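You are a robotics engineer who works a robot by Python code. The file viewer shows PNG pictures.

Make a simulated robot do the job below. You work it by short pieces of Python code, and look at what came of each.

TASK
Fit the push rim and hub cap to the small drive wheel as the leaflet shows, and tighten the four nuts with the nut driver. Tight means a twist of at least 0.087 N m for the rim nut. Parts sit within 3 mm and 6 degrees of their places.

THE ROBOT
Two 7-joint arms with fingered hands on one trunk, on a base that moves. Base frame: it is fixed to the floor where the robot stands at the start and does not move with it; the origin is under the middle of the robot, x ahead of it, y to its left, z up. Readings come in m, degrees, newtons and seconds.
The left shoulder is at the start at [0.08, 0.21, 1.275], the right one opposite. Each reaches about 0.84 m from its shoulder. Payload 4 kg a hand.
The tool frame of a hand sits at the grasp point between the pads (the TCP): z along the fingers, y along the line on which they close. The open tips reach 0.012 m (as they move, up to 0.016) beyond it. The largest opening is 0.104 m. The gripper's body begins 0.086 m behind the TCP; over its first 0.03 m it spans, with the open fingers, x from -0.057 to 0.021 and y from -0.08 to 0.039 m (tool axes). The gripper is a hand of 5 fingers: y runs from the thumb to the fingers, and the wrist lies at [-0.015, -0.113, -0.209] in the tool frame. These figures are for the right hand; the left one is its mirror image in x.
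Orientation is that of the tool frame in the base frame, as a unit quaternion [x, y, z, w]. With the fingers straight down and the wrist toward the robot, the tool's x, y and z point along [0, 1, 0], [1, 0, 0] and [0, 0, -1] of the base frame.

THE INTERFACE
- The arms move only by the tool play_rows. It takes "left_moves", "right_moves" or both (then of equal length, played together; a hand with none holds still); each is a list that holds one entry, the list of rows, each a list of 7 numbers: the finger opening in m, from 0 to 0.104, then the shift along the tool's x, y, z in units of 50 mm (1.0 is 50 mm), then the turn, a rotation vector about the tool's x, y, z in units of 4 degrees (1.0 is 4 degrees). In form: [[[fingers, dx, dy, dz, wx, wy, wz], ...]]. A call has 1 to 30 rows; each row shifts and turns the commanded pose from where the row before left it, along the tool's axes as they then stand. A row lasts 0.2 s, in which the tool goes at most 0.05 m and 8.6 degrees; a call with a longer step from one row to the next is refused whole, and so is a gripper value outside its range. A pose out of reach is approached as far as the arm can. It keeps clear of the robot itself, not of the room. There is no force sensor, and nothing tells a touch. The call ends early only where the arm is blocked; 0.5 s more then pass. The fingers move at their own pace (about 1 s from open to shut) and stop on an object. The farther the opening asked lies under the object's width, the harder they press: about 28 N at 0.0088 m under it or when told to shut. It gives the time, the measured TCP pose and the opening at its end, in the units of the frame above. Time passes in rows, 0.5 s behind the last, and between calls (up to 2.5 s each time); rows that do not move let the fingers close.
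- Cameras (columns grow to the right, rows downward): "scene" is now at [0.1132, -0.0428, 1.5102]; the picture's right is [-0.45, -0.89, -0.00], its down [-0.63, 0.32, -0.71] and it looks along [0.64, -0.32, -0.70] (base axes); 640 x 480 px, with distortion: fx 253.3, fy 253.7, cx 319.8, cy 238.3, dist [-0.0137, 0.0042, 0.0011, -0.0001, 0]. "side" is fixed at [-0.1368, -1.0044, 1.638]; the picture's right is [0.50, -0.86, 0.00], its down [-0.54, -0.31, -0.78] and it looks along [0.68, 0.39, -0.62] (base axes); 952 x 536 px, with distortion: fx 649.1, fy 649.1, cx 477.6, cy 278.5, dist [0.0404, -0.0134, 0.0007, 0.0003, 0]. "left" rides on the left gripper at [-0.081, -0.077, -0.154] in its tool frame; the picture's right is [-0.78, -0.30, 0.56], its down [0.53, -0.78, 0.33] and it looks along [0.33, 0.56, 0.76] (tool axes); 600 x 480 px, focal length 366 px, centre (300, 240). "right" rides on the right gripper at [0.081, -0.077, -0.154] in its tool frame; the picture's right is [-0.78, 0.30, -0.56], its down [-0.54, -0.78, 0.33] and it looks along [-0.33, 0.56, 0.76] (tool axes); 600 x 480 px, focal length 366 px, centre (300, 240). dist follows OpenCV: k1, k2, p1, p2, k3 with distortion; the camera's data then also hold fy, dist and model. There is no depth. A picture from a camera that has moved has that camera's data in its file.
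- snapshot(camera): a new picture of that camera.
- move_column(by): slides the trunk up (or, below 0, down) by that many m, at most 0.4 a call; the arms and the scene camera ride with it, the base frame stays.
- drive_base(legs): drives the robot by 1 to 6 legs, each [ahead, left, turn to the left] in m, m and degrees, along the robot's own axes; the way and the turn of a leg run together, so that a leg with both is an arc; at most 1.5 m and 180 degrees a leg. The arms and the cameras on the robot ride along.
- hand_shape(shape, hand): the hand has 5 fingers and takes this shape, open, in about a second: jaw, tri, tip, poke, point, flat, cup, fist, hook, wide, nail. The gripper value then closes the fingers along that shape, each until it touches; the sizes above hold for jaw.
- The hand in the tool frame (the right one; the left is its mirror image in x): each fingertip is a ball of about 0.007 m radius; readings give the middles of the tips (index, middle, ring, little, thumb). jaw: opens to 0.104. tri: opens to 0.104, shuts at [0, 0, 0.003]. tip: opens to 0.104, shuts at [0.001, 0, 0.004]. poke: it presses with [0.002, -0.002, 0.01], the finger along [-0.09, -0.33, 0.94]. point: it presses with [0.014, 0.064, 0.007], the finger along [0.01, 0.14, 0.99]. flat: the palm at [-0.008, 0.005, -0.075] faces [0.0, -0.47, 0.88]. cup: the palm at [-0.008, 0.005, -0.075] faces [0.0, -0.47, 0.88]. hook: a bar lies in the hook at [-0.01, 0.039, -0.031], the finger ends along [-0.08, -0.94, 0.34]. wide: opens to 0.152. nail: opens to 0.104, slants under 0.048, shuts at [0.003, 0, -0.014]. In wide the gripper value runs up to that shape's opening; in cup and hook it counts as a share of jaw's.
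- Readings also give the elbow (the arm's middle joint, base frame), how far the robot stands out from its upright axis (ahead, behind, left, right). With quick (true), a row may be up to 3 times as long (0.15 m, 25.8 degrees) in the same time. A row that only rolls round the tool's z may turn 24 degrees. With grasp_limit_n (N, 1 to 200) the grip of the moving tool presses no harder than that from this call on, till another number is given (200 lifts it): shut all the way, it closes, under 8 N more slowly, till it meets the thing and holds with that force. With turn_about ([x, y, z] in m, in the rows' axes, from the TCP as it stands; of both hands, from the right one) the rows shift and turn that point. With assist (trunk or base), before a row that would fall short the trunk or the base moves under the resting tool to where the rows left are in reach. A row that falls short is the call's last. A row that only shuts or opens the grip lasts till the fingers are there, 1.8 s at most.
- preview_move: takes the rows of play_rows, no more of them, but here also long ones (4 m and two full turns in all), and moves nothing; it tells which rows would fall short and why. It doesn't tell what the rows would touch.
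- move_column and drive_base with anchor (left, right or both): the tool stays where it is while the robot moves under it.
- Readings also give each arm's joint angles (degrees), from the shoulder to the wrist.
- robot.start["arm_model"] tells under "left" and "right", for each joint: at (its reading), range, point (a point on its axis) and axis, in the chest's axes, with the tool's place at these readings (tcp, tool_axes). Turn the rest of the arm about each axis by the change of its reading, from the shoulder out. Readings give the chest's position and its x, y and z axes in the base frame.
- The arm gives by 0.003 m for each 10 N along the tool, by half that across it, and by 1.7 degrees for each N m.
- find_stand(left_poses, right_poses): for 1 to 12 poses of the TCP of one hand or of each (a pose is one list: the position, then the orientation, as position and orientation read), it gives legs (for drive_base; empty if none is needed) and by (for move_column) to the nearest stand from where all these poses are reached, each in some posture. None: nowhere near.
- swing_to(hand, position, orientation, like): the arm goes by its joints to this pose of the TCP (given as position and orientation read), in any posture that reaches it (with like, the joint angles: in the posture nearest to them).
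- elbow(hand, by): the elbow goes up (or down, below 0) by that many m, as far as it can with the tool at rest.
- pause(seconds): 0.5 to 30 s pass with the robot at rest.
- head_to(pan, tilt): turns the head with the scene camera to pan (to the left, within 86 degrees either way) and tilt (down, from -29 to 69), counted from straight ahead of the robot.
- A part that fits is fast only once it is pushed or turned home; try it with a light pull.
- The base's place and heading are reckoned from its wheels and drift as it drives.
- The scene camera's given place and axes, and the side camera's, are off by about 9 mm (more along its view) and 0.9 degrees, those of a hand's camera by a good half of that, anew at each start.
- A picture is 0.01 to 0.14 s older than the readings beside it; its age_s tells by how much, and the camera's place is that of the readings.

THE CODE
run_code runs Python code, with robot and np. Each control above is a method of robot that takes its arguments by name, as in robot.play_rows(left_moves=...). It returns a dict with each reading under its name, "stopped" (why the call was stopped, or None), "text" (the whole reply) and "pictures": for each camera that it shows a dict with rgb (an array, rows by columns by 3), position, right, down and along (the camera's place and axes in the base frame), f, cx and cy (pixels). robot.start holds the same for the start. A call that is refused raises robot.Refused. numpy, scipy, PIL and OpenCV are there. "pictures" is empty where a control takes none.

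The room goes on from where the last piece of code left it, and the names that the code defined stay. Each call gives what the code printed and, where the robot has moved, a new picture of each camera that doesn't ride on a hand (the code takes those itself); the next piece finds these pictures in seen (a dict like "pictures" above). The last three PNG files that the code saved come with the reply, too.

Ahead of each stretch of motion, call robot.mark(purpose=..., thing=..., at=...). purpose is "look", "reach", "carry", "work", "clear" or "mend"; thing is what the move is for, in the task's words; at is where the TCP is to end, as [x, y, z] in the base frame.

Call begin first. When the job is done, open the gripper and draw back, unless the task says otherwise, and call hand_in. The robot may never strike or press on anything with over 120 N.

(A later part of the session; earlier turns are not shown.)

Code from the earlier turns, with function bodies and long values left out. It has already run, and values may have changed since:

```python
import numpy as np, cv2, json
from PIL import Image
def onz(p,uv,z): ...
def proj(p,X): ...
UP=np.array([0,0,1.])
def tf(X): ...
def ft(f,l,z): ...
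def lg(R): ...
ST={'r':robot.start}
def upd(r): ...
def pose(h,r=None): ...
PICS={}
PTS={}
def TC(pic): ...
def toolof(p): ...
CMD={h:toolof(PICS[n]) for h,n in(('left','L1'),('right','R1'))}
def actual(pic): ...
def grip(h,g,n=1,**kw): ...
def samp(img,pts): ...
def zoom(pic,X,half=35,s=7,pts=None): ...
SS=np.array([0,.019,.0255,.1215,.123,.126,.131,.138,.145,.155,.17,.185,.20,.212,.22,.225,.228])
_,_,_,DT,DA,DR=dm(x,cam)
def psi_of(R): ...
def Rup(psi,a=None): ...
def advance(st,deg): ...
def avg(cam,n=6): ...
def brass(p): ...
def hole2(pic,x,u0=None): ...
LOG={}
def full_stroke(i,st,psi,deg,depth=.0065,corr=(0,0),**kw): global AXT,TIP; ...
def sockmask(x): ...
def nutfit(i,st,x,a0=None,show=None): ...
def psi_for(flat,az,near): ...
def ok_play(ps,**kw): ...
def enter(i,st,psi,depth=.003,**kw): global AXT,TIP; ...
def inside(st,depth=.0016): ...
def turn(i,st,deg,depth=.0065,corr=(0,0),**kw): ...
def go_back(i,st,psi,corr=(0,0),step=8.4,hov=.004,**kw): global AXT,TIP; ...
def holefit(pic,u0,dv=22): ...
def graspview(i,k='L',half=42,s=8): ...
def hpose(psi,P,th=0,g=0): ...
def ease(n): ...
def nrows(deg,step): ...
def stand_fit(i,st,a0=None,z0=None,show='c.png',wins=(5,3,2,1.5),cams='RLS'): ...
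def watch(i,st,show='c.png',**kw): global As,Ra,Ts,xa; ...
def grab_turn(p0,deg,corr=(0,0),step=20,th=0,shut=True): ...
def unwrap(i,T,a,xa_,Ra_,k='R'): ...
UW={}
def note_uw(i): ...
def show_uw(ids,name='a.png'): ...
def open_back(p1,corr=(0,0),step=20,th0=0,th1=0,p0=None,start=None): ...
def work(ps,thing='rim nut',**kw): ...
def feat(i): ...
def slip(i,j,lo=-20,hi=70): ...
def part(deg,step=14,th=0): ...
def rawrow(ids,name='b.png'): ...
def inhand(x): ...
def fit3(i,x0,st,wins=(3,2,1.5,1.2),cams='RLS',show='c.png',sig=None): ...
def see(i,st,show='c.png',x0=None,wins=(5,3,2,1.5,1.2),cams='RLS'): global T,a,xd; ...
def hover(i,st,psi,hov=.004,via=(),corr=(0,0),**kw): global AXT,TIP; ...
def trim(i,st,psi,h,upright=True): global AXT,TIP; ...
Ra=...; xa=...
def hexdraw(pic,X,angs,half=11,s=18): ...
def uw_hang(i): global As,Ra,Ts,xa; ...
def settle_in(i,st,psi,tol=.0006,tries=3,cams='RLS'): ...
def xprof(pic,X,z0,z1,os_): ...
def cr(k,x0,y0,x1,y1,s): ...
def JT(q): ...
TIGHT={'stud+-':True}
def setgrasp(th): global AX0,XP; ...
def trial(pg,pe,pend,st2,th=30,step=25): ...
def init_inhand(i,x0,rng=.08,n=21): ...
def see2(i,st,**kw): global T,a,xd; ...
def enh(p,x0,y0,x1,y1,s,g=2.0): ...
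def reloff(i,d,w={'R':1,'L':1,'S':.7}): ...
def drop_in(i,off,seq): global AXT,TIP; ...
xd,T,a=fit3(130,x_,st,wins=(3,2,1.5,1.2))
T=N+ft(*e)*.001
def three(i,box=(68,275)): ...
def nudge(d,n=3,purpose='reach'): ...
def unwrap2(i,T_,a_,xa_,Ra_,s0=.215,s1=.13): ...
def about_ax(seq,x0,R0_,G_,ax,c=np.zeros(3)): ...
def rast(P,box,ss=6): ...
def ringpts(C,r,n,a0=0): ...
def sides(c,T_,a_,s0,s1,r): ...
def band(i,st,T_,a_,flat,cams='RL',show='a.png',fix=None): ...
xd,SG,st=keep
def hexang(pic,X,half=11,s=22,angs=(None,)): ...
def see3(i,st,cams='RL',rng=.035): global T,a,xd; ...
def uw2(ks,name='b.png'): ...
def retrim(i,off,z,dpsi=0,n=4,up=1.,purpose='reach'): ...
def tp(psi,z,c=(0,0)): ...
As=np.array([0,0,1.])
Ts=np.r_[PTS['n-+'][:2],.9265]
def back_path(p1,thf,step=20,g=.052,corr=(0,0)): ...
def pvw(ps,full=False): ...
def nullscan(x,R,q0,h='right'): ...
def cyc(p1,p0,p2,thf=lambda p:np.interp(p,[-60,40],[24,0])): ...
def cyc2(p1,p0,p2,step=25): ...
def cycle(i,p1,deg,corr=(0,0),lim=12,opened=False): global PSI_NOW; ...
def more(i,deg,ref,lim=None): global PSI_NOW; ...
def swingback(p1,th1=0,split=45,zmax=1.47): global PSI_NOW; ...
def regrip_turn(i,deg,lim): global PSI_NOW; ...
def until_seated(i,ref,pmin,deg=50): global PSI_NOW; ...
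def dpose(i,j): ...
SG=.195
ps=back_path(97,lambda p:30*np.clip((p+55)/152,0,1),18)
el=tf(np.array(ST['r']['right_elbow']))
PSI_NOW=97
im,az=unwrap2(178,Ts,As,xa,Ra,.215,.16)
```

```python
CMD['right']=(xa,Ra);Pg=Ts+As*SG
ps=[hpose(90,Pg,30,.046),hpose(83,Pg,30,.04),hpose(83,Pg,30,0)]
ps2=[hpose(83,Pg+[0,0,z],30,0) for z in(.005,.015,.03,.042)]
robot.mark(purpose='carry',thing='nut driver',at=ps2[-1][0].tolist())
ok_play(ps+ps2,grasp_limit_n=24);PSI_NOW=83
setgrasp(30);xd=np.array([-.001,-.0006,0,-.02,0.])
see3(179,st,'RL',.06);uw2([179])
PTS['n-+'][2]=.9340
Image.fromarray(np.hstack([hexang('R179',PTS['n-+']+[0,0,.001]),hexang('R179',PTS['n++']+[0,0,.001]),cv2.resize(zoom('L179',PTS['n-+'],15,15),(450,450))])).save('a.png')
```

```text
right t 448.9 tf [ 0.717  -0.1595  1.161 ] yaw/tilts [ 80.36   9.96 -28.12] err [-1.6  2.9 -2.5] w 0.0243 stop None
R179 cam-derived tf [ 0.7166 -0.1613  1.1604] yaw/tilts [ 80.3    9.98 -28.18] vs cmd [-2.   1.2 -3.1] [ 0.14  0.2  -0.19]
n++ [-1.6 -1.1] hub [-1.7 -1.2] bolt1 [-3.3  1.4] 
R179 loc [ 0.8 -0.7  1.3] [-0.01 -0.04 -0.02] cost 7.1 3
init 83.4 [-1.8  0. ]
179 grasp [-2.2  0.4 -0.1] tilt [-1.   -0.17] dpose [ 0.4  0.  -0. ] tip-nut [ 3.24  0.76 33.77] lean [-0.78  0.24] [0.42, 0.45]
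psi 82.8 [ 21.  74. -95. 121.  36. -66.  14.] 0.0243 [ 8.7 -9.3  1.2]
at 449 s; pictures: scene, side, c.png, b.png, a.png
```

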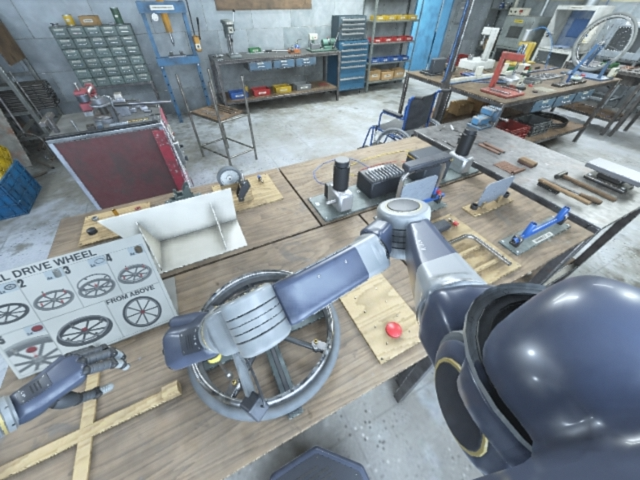

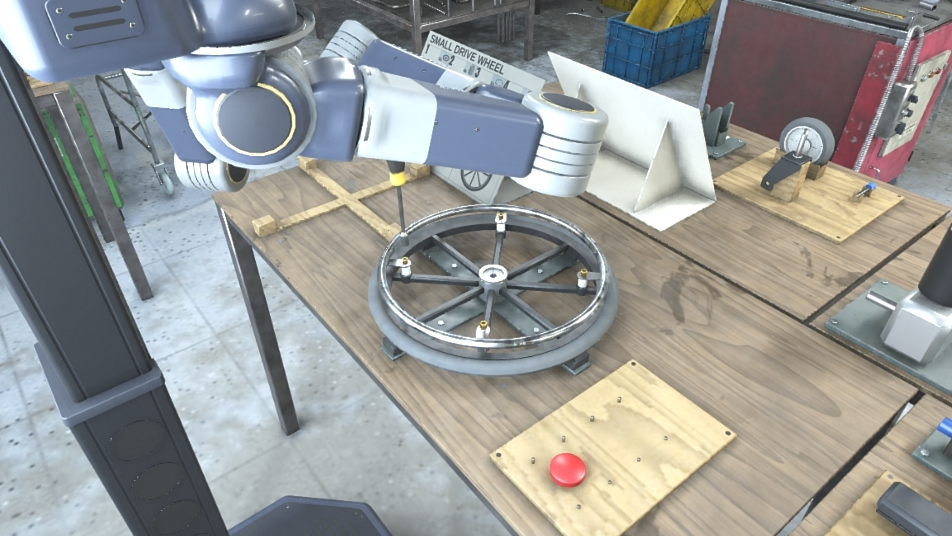

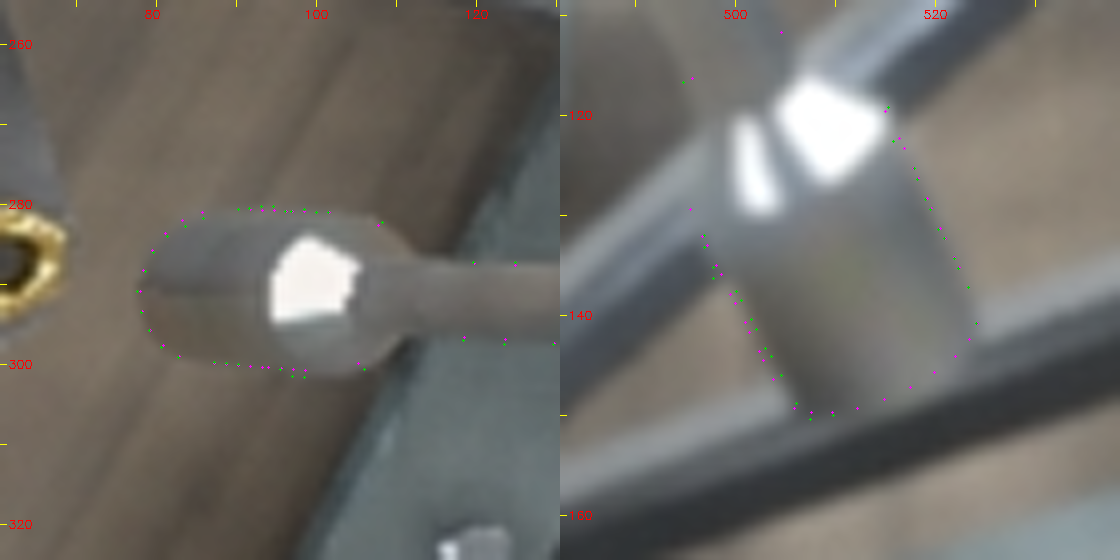

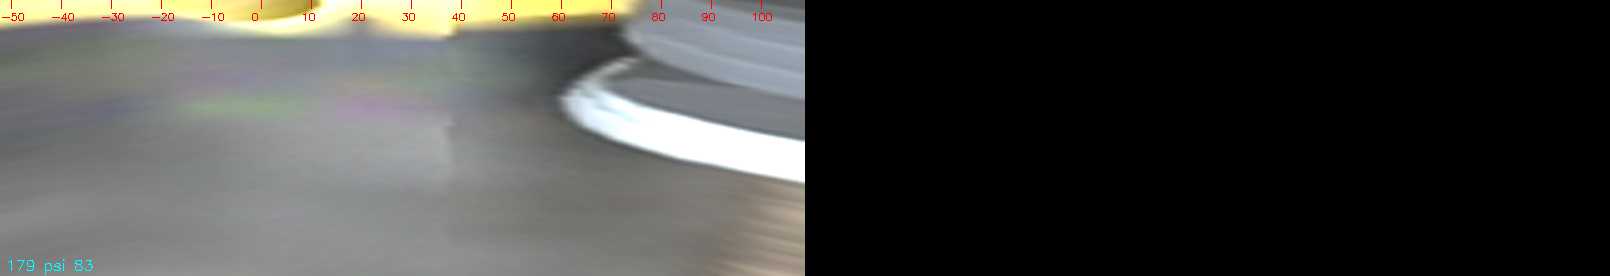

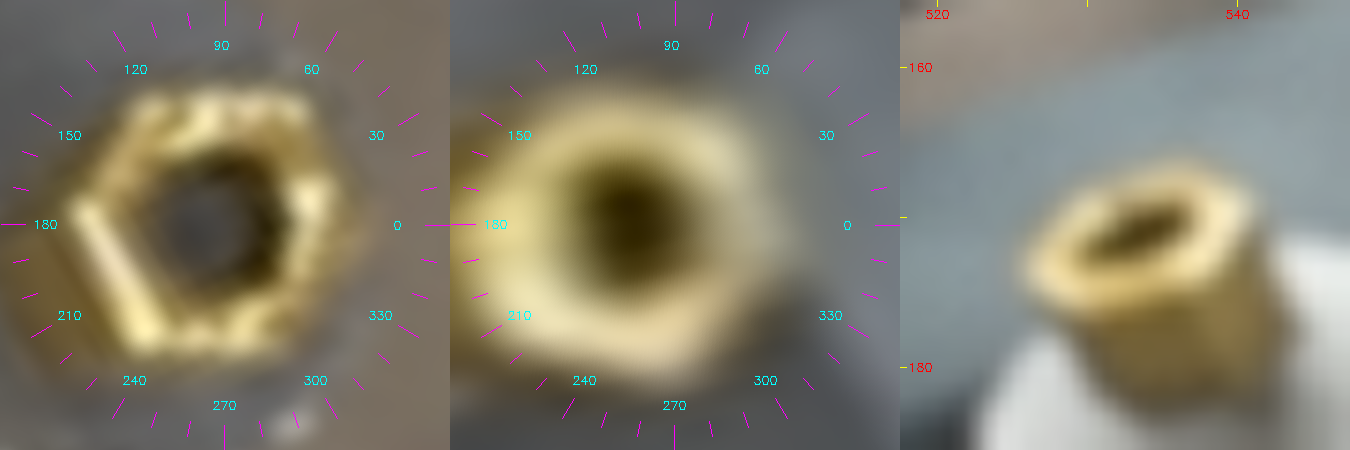

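```python
st='stud++'
ps=hover(179,st,79,hov=.007,via=[((0.84,-0.165,0.972),81)],v=.04,w=8.4)
print(len(ps),pvw(ps))
TIP,AXT=inhand(xd);N=PTS['n++']
def tp(psi,z,c=(0,0)):
    R=Rup(psi);return (np.r_[N[:2],z]+ft(c[0],c[1],0)-R@TIP,R,0)
print(pvw(ps+[tp(p,.928) for p in range(79,-100,-15)]))
robot.mark(purpose='carry',thing='nut driver',at=ps[-1][0].tolist())
ok_play(ps)
see3(180,st,'RLS',.025);uw2([180]);three(180)
```

```text
8 every row is in reach
right hand would fall short: row 16, 17, 18, 19, 20 (row 16: joint 4 at its end (1 is at the shoulder); short by 0.002 m and 8.0 degrees; no clear posture reaches the last pose from here; it does with
right t 450.9 tf [ 0.9454 -0.1629  1.1453] yaw/tilts [ 76.82   9.72 -27.55] err [-1.3  1.7  2.2] w 0.0238 stop None
R180 cam-derived tf [ 0.9457 -0.1631  1.1444] yaw/tilts [ 76.91   9.6  -27.44] vs cmd [-1.   1.6  1.3] [0.02 0.05 0.31]

init 99.0 [-1.3 -0.7]
180 grasp [-2.1  1.1 -0.7] tilt [-1.34 -0.94] dpose [ 0.4 -0.9 -1.5] tip-nut [-0.09 -1.37  9.06] lean [-0.14  0.81] [0.4, 0.36, 0.42]
psi 79.3 [ 15.  78. -90.  74.  66. -43. -24.] 0.0238 [ 8.7 -9.3 -0.8]
T in L,S [325.4048 226.7366] [501.1767 209.9052] N in L,S [329.2149 232.3511] [500.6778 213.4843]
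at 451 s; pictures: scene, side, c.png, b.png, a.png
```

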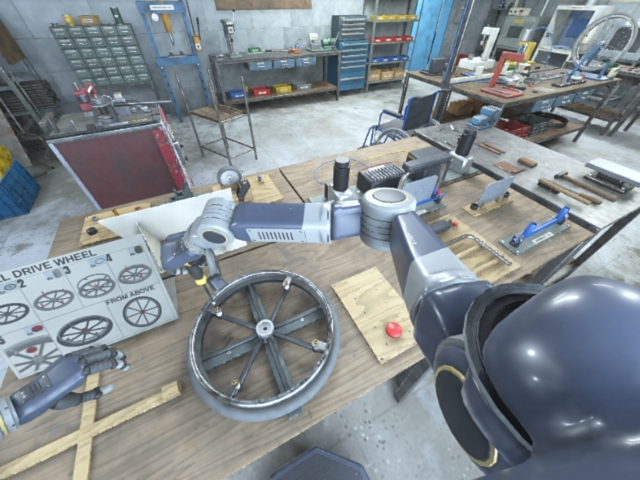

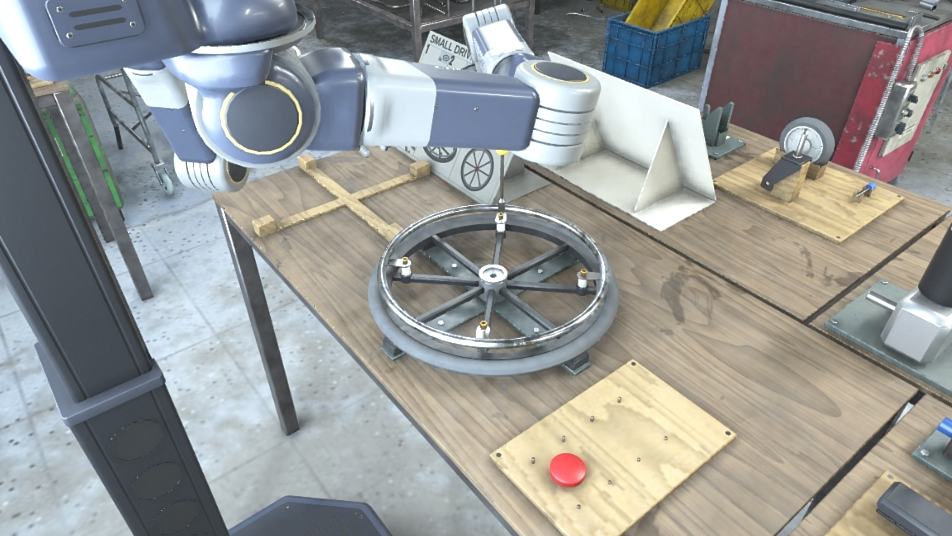

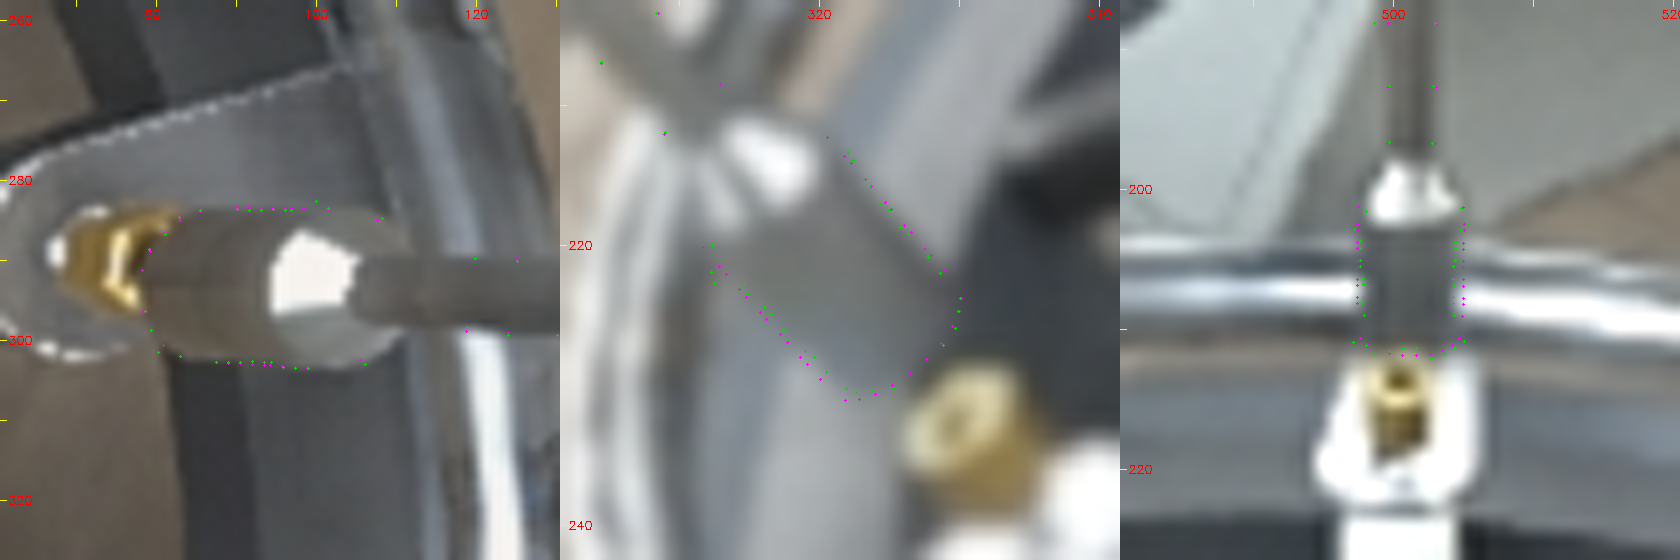

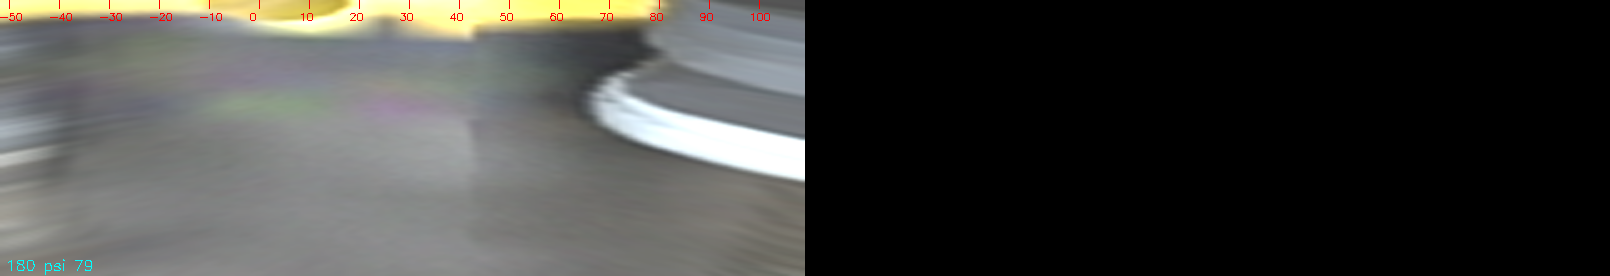

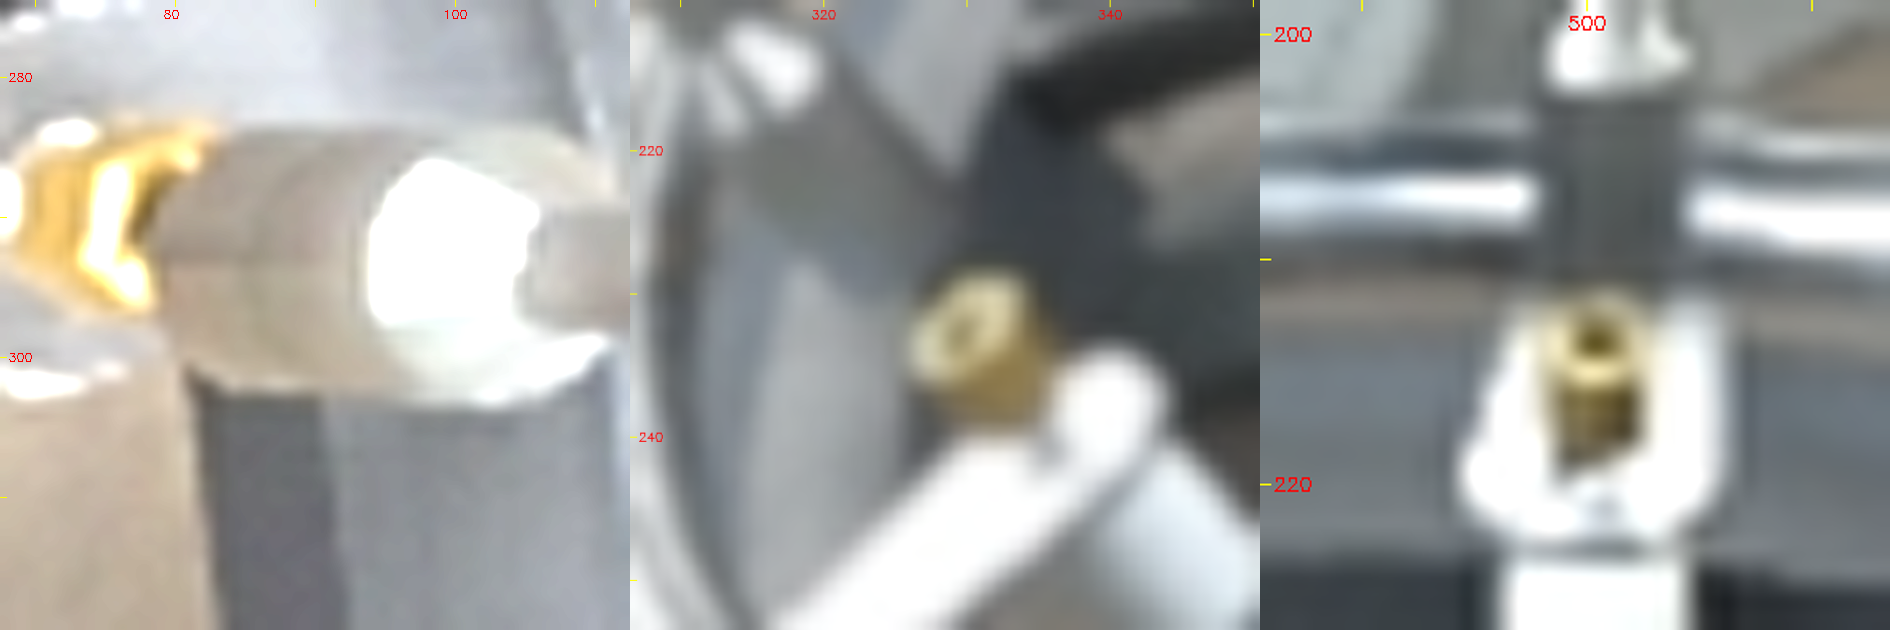

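```python
e=reloff(180,{'R':(8.0,3.5),'L':(-4.3,-5.9),'S':(.8,-3.8)})
def sock_uw(i,T_,a_,xa_=None):
    c=TC(f'R{i}');v=tf(c['position']-T_);c0=np.degrees(np.arctan2(v[1],v[0]))
    o1,r1,b=sides(c,T_,a_,.003,.018,.00745);o2,_,_=sides(c,T_,a_,.03,.055,float(np.interp(.04,SS,DR)));T_=T_+b*(o1+o2)/2
    az=np.round(c0)+np.arange(-70,71);s_=np.arange(.02,0,-.0002);E=np.array([ft(np.cos(t),np.sin(t),0) for t in np.radians(az)]);P=T_+s_[:,None,None]*a_+.00745*E[None]
    im=samp(c['rgb'].astype(np.float32),proj(c,P.reshape(-1,3)).reshape(len(s_),len(az),2));pr=im[25:85].mean((0,2))
    im=cv2.resize(np.clip((im-pr.mean())*4+128,0,255).astype(np.uint8),None,fx=5,fy=2).copy()
    for r_ in range(-400,400,10):
        X=int((r_-az[0]+.5)*5)
        if 0<=X<im.shape[1]: cv2.line(im,(X,0),(X,8),(255,0,0),1);cv2.putText(im,str(r_%360),(X-10,20),0,.35,(255,0,0),1)
    cv2.putText(im,'%d cam %.0f'%(i,c0%360),(5,190),0,.5,(0,255,255),1);return im
def TinR(i):
    xa_,Ra_=actual(f'R{i}');return xa_+Ra_@inhand(LOG[i]['xd'])[0]
ims=[sock_uw(178,np.r_[PTS['n-+'][:2],.9266],UP),sock_uw(179,TinR(179),LOG[179]['a']),sock_uw(180,TinR(180),LOG[180]['a'])]
Image.fromarray(np.vstack(ims)).save('b.png')
Image.fromarray(hexang('R180',onz(TC('R180'),(80.3,289.7),PTS['n++'][2]+.001))).save('a.png')
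```

```text
[ 1.62 -1.88  9.57] res [-0.4  -0.09 -0.62  0.08  0.37 -0.13]
at 451 s; pictures: b.png, a.png
```

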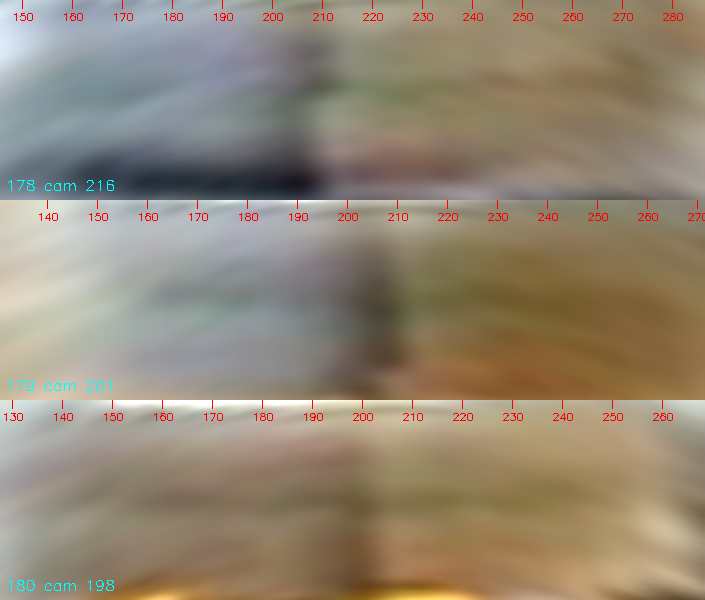

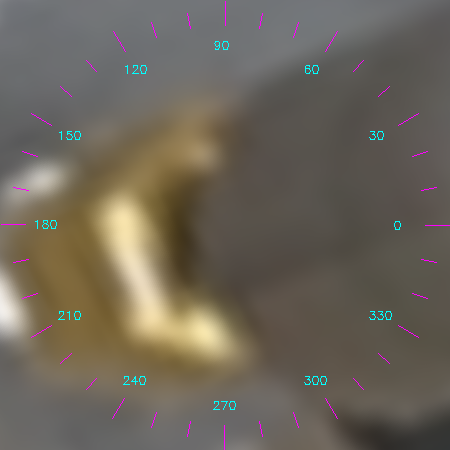

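```python
retrim(180,(.7,-1.5,9.3),3.4,-7,4,up=1)
see3(181,st,'RLS',.015)
try: e,_=band(181,st,T,a,15,cams='RL',fix=1)
except Exception as ex: print(ex)
Image.fromarray(sock_uw(181,TinR(181),a)).save('b.png')
```

```text
right t 452.1 tf [ 0.9449 -0.1657  1.139 ] yaw/tilts [ 69.7    8.55 -27.49] err [-1.6 -0.1  1.8] w 0.0238 stop None
R181 cam-derived tf [ 0.9457 -0.1656  1.1382] yaw/tilts [ 69.63   8.5  -27.48] vs cmd [-0.8  0.   0.9] [ 0.25 -0.13  0.03]

init 95.8 [-1.2 -0.9]
181 grasp [-2.5  1.2 -1.4] tilt [-1.   -1.12] dpose [ 0.4  0.1 -1.4] tip-nut [-1.16  0.31  3.58] lean [ 0.31 -0.21] [0.41, 0.34, 0.43]
psi 72.0 [ 14.  77. -90.  75.  56. -44. -11.] 0.0238 [ 8.7 -9.3 -0.8]
   R sides 0.20 0.20 r 7.35 3.12 nut [-0.76 -0.3 ] nose -0.60 flat 15 diff [ 1.99 -0.11] chi 1.0
   L sides -0.20 -0.40 r 7.05 3.12 nut [ 0.48 -0.41] nose -0.13 flat 15 diff [-1.63 -1.31] chi 1.1
[0.05 0.17 2.71] res [ 0.16 -0.02  0.3  -0.04]
at 452 s; pictures: scene, side, c.png, a.png, b.png
```

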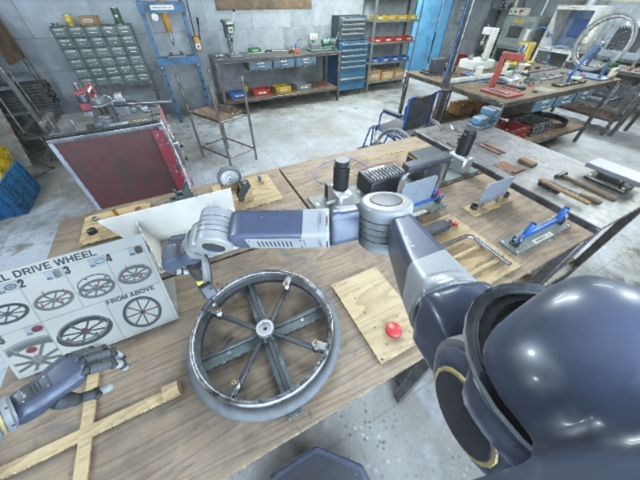

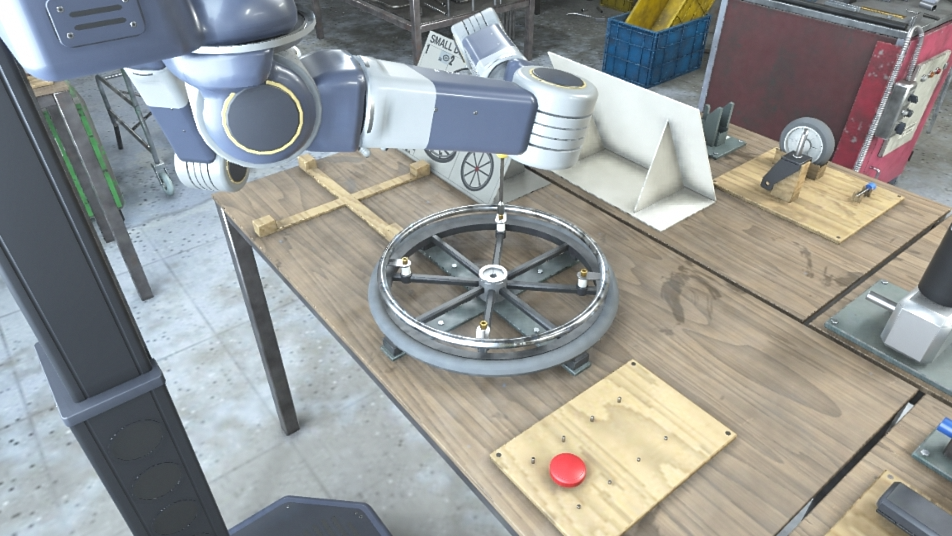

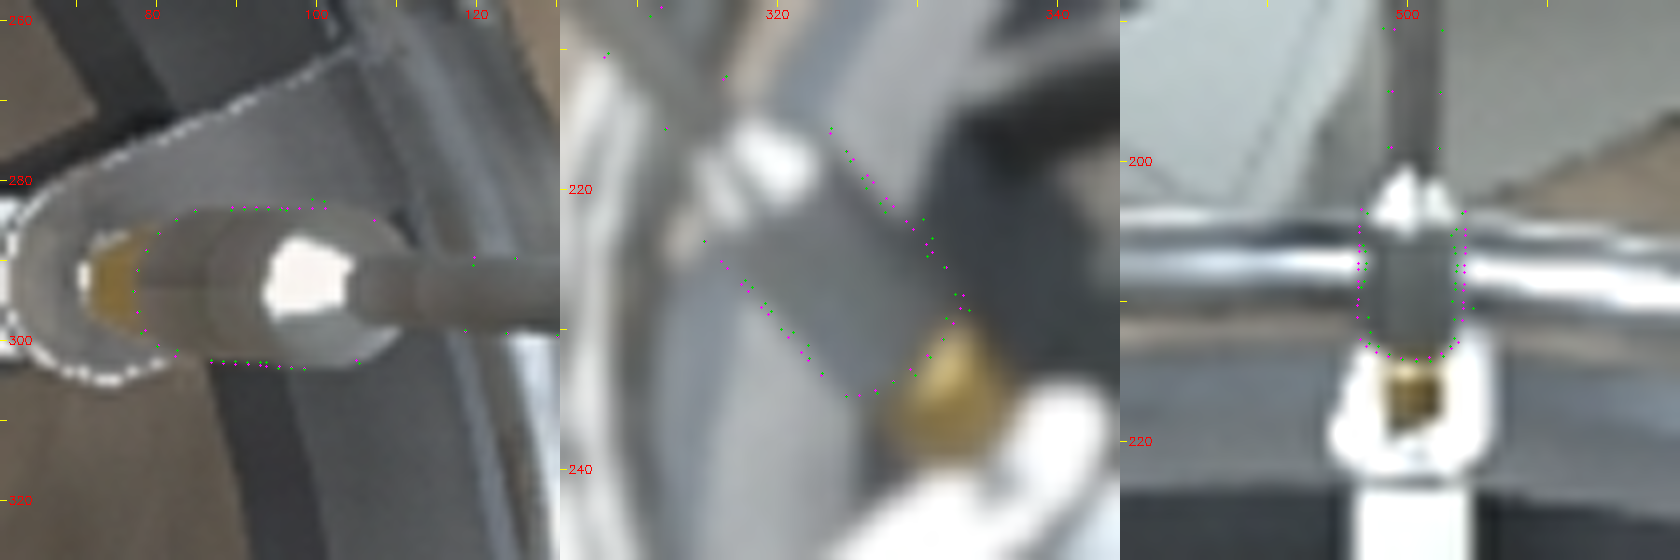

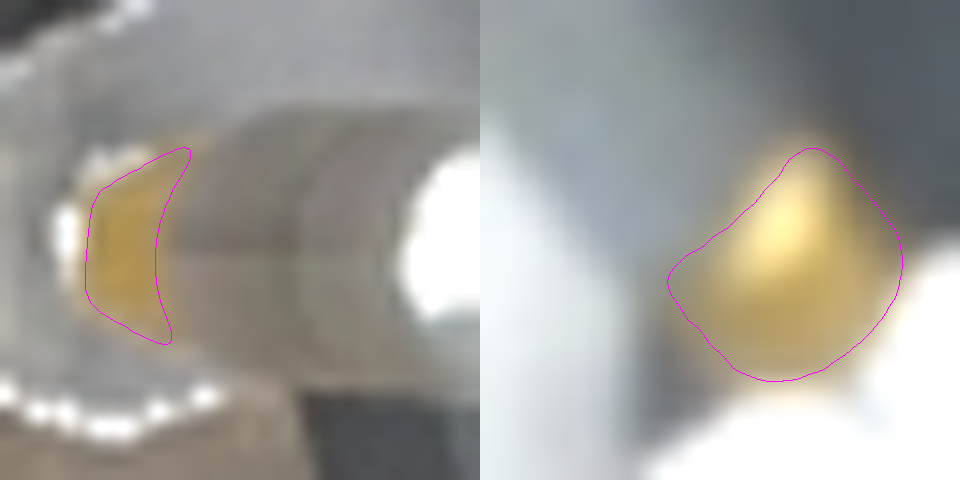

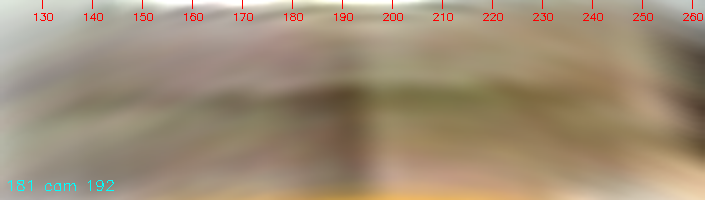

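```python
x0,R0_=CMD['right']
ps=[(x0+ft(*d)*.001,R0_,0) for d in((.1,-.1,-.9),(.15,-.15,-2.4),(.15,-.15,-4),(.15,-.15,-5.4))]
robot.mark(purpose='work',thing='rim nut',at=ps[-1][0].tolist());ok_play(ps)
see3(182,st,'RLS',.01)
try: e,_=band(182,st,T,a,15,cams='RL',fix=1)
except Exception as ex: print(ex)
```

```text
right t 453.4 tf [ 0.9467 -0.163   1.1335] yaw/tilts [ 69.78   8.69 -27.49] err [0.1 2.8 1.7] w 0.0239 stop None
R182 cam-derived tf [ 0.9464 -0.1645  1.1335] yaw/tilts [ 69.7    8.63 -27.62] vs cmd [-0.2  1.3  1.6] [ 0.09 -0.21  0.12]

init 93.3 [-1.  -1.4]
182 grasp [-2.6  1.2 -1.9] tilt [-0.86 -1.3 ] dpose [ 0.7 -0.4 -1.7] tip-nut [-0.26  0.05 -0.86] lean [0.35 0.05] [0.4, 0.31, 0.36]
psi 72.1 [ 14.  77. -90.  75.  55. -44. -11.] 0.0239 [ 8.5 -9.3 -0.8]
   R sides 0.30 -0.10 r 7.25 3.42 nut [-0.55 -0.61] nose -0.77 flat 15 diff [-0.52 -0.1 ] chi 0.5
   L sides 0.20 0.00 r 7.05 3.12 nut [0.75 0.12] nose -0.45 flat 15 diff [0.14 0.6 ] chi 0.4
[ 0.17  0.11 -0.91] res [ 0.08 -0.01  0.15 -0.02]
at 453 s; pictures: scene, side, c.png, a.png
```

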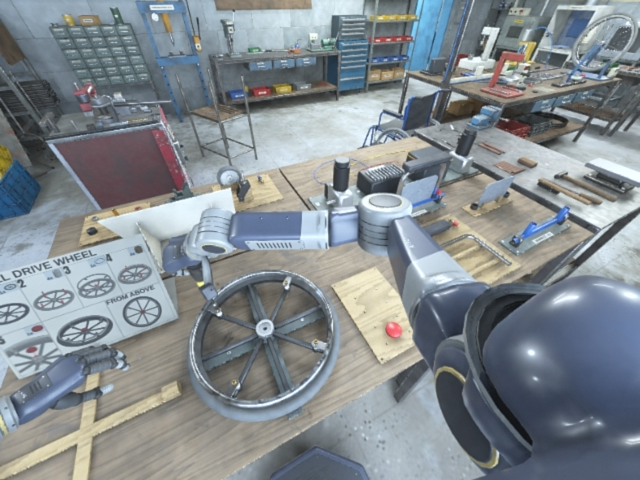

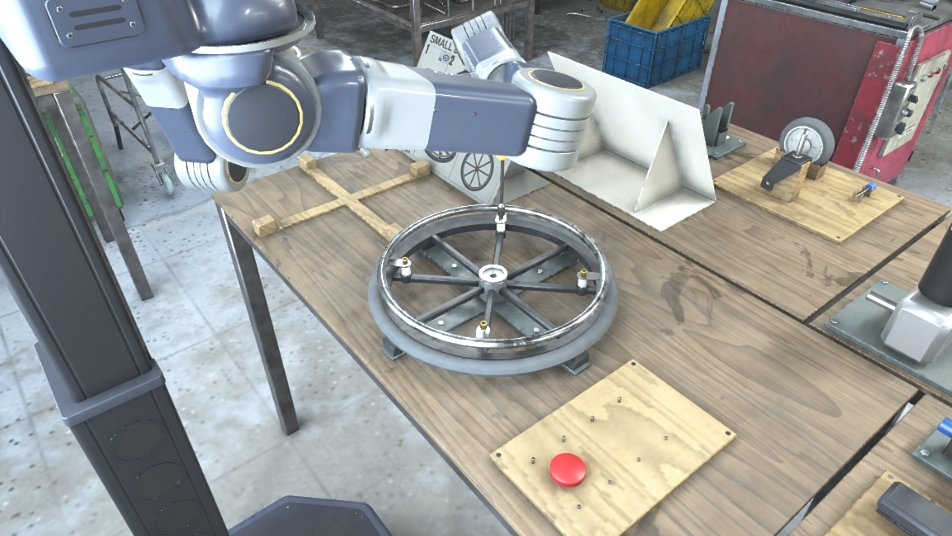

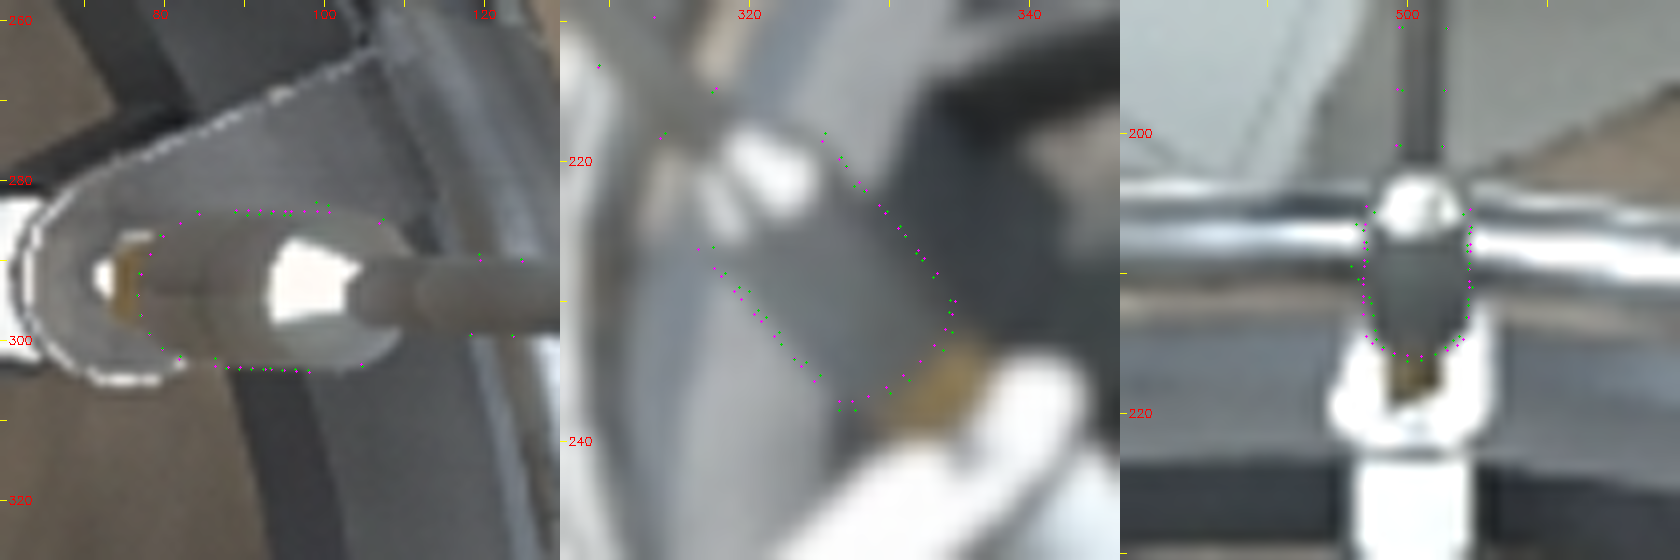

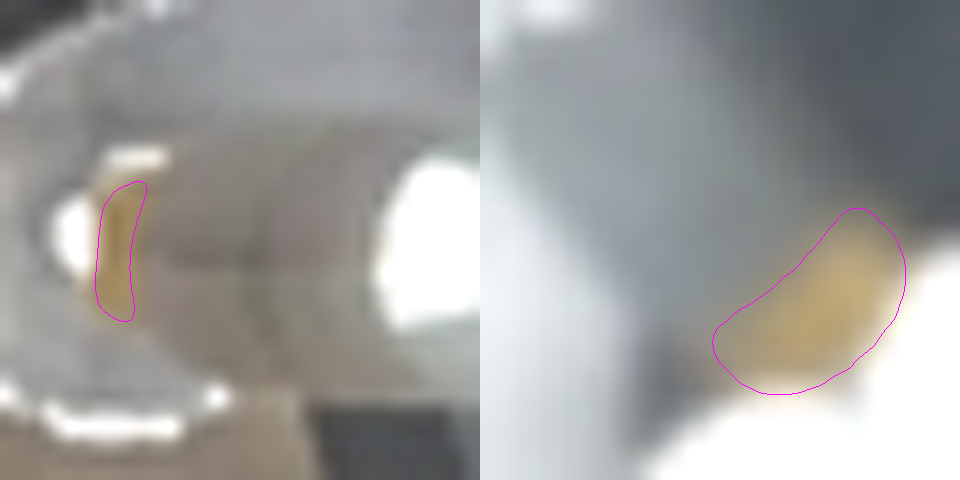

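```python
z0=pose('right')[0][2];x0,R0_=CMD['right']
ps=[(x0+[0,0,z],R0_,0) for z in(-.0015,-.004)]
robot.mark(purpose='work',thing='rim nut',at=ps[-1][0].tolist());ok_play(ps)
dz=z0-pose('right')[0][2];print('went',dz)
assert dz>.0028
PTS['n++'][:2]+=ft(-.0003,0,0)[:2];N=PTS['n++'];TIP,AXT=inhand(xd);Ra_=actual('R182')[1];CMD['right']=(T+[0,0,-.004]-Ra_@TIP,Ra_);p0=psi_of(Ra_)
for pe in (-22,-18,-14,-8):
    ps=[tp(p0,.931),tp(p0-2,.9285)]+[tp(p0-2+(pe-p0+2)*k,.9282) for k in ease(nrows(p0-2-pe,14))];t=pvw(ps);print(pe,t[:80])
    if t.startswith('every'): break
work(ps);advance(st,p0-pe-8);PSI_NOW=pe
see3(183,st,'RLS',.02)
```

```text
right t 454.2 tf [ 0.9465 -0.1635  1.1284] yaw/tilts [ 69.78   8.69 -27.49] err [-0.1  2.3  0.6] w 0.0238 stop None
went 0.005099999999999882
-22 every row is in reach
right t 457.3 tf [ 0.948  -0.1604  1.1251] yaw/tilts [-21.97   8.83 -28.02] err [-0.6  1.5  3.8] w 0.0255 stop None
R183 cam-derived tf [ 0.9474 -0.1606  1.1231] yaw/tilts [-22.07   8.58 -27.98] vs cmd [-1.1  1.2  1.9] [0.   0.   2.41]
hub [-1.1 -1.3] bolt2 [-0.4 -1.1] 
R183 loc [-0.9 -0.3  0.5] [-0.01  0.03 -0.01] cost 1.1 2
init 108.2 [-0.6 -0.6]
183 grasp [-3.3  0.8 -0.4] tilt [-0.54 -0.4 ] dpose [-0.3 -0.5 -0.4] tip-nut [  0.42  -0.35 -10.53] lean [-0.93  0.01] [0.51, 0.39, 0.39]
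psi -19.6 [-40.  81. -78.   2.  31. -87.  57.] 0.0255 [ 8.9 -8.9  0.1]
at 457 s; pictures: scene, side, c.png
```

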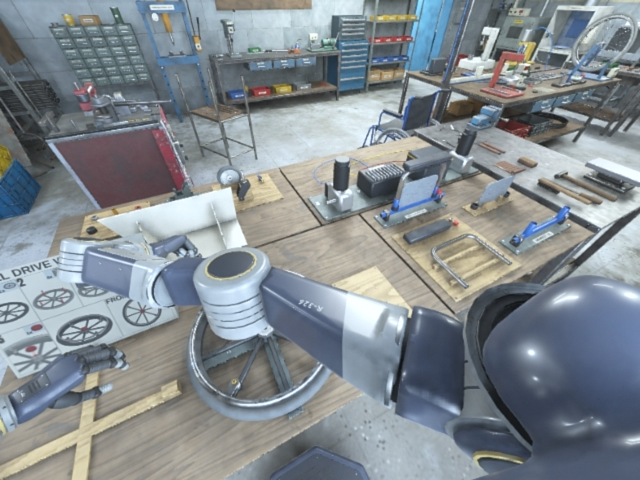

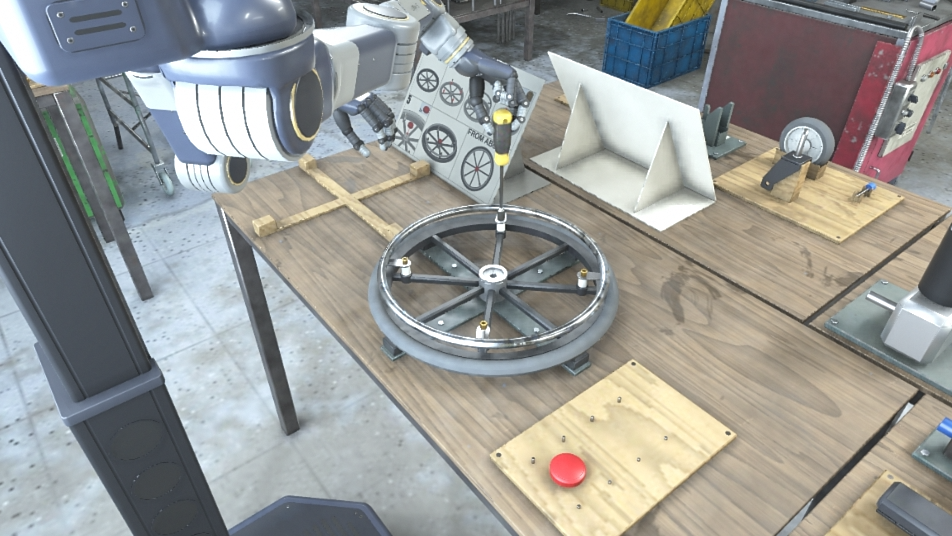

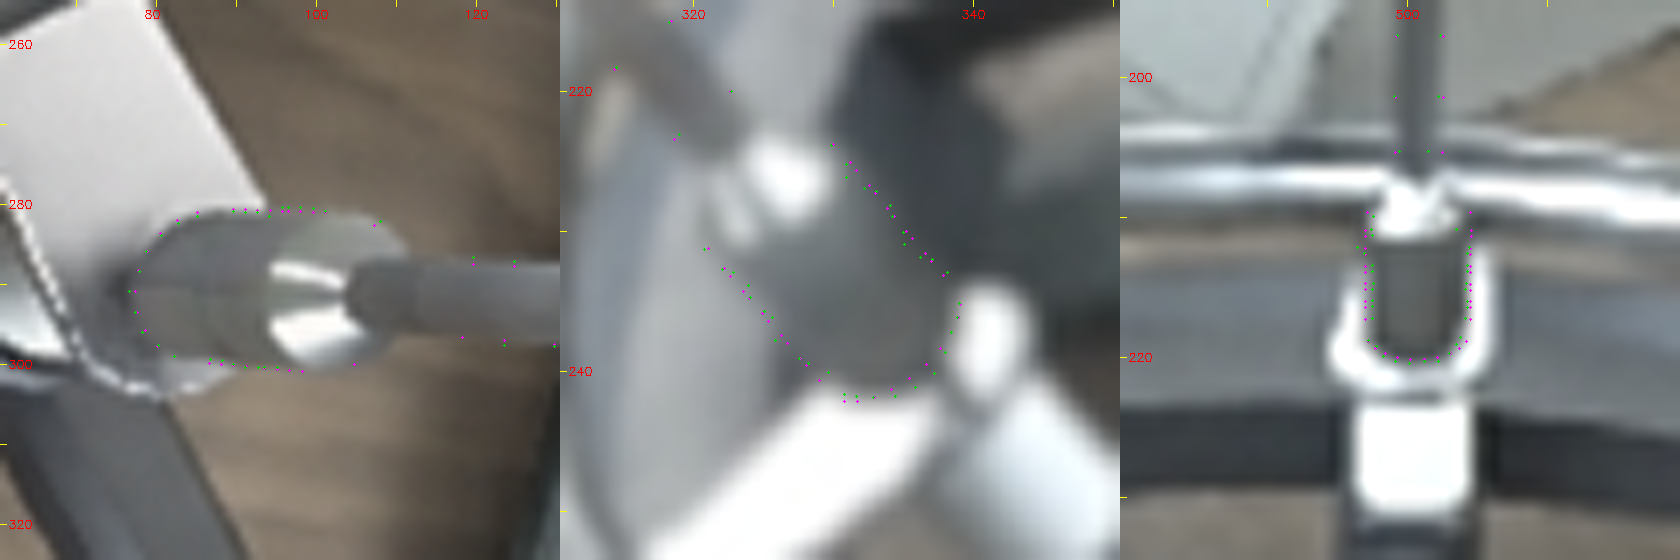

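```python
robot.mark(purpose='work',thing='rim nut',at=CMD['right'][0].tolist())
grip('right',.05);PSI_NOW=-20
As=np.array([0,0,1.]);Ts=np.r_[PTS['n++'][:2],.928];SG=.197
watch(184,st);CMD['right']=(xa,Ra)
def cyc3(p1,p0,th0=30):
    Pg=Ts+UP*SG;A=np.linspace(PSI_NOW,p1,9)[1:];B=np.linspace(p1,p0,12)[1:];Cc=np.linspace(p0,p1,11)[1:]
    return [hpose(p,Pg,th0*(1-(k+1)/8),.052) for k,p in enumerate(A)]+[hpose(p,Pg,0,.052) for p in np.r_[B,Cc]]
for p1,p0 in ((100,-60),(110,-70),(120,-60),(100,-80),(130,-55)):
    print(p1,p0,pvw(cyc3(p1,p0))[:170])
```

```text
right t 458.9 tf [ 0.9477 -0.1607  1.1234] yaw/tilts [-21.97   8.83 -28.02] err [-0.9  1.2  2.1] w 0.0499 stop None
R184 cam-derived tf [ 0.9477 -0.1604  1.1218] yaw/tilts [-21.95   8.59 -27.98] vs cmd [-0.9  1.5  0.5] [0.01 0.01 2.53]
hub [-2.1 -1.2] bolt2 [-1.4 -1.3] 
R184 loc [-1.1 -0.8  0.9] [-0.03  0.03 -0.01] cost 2.0 2
184 foot [ 0.  -0.3  0.4] z 928.4 lean [-0.15 -0.01] dpose [-0.2 -0.3  0.4] [0.53, 0.37, 0.39] handle in tool [-3.2  2.5 -0.6]
100 -60 every row is in reach
110 -70 right hand would fall short: row 8, 29 (row 8: joint 4 at its end (1 is at the shoulder); short by 0.001 m and 3.0 degrees; no clear posture reaches the last pose from he
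120 -60 right hand would fall short: row 8, 9, 29 (row 8: joint 4 at its end (1 is at the shoulder); short by 0.002 m and 10.0 degrees; no clear posture reaches the last pose fro
100 -80 right hand would fall short: row 19, 20 (row 19: joint 4 at its end (1 is at the shoulder); short by 0.003 m and 10.0 degrees; another posture of the arm reaches the last
130 -55 right hand would fall short: row 8, 9, 28, 29 (row 8: joint 4 at its end (1 is at the shoulder); short by 0.001 m and 18.0 degrees; no clear posture reaches the last pose
at 459 s; pictures: scene, side, c.png
```

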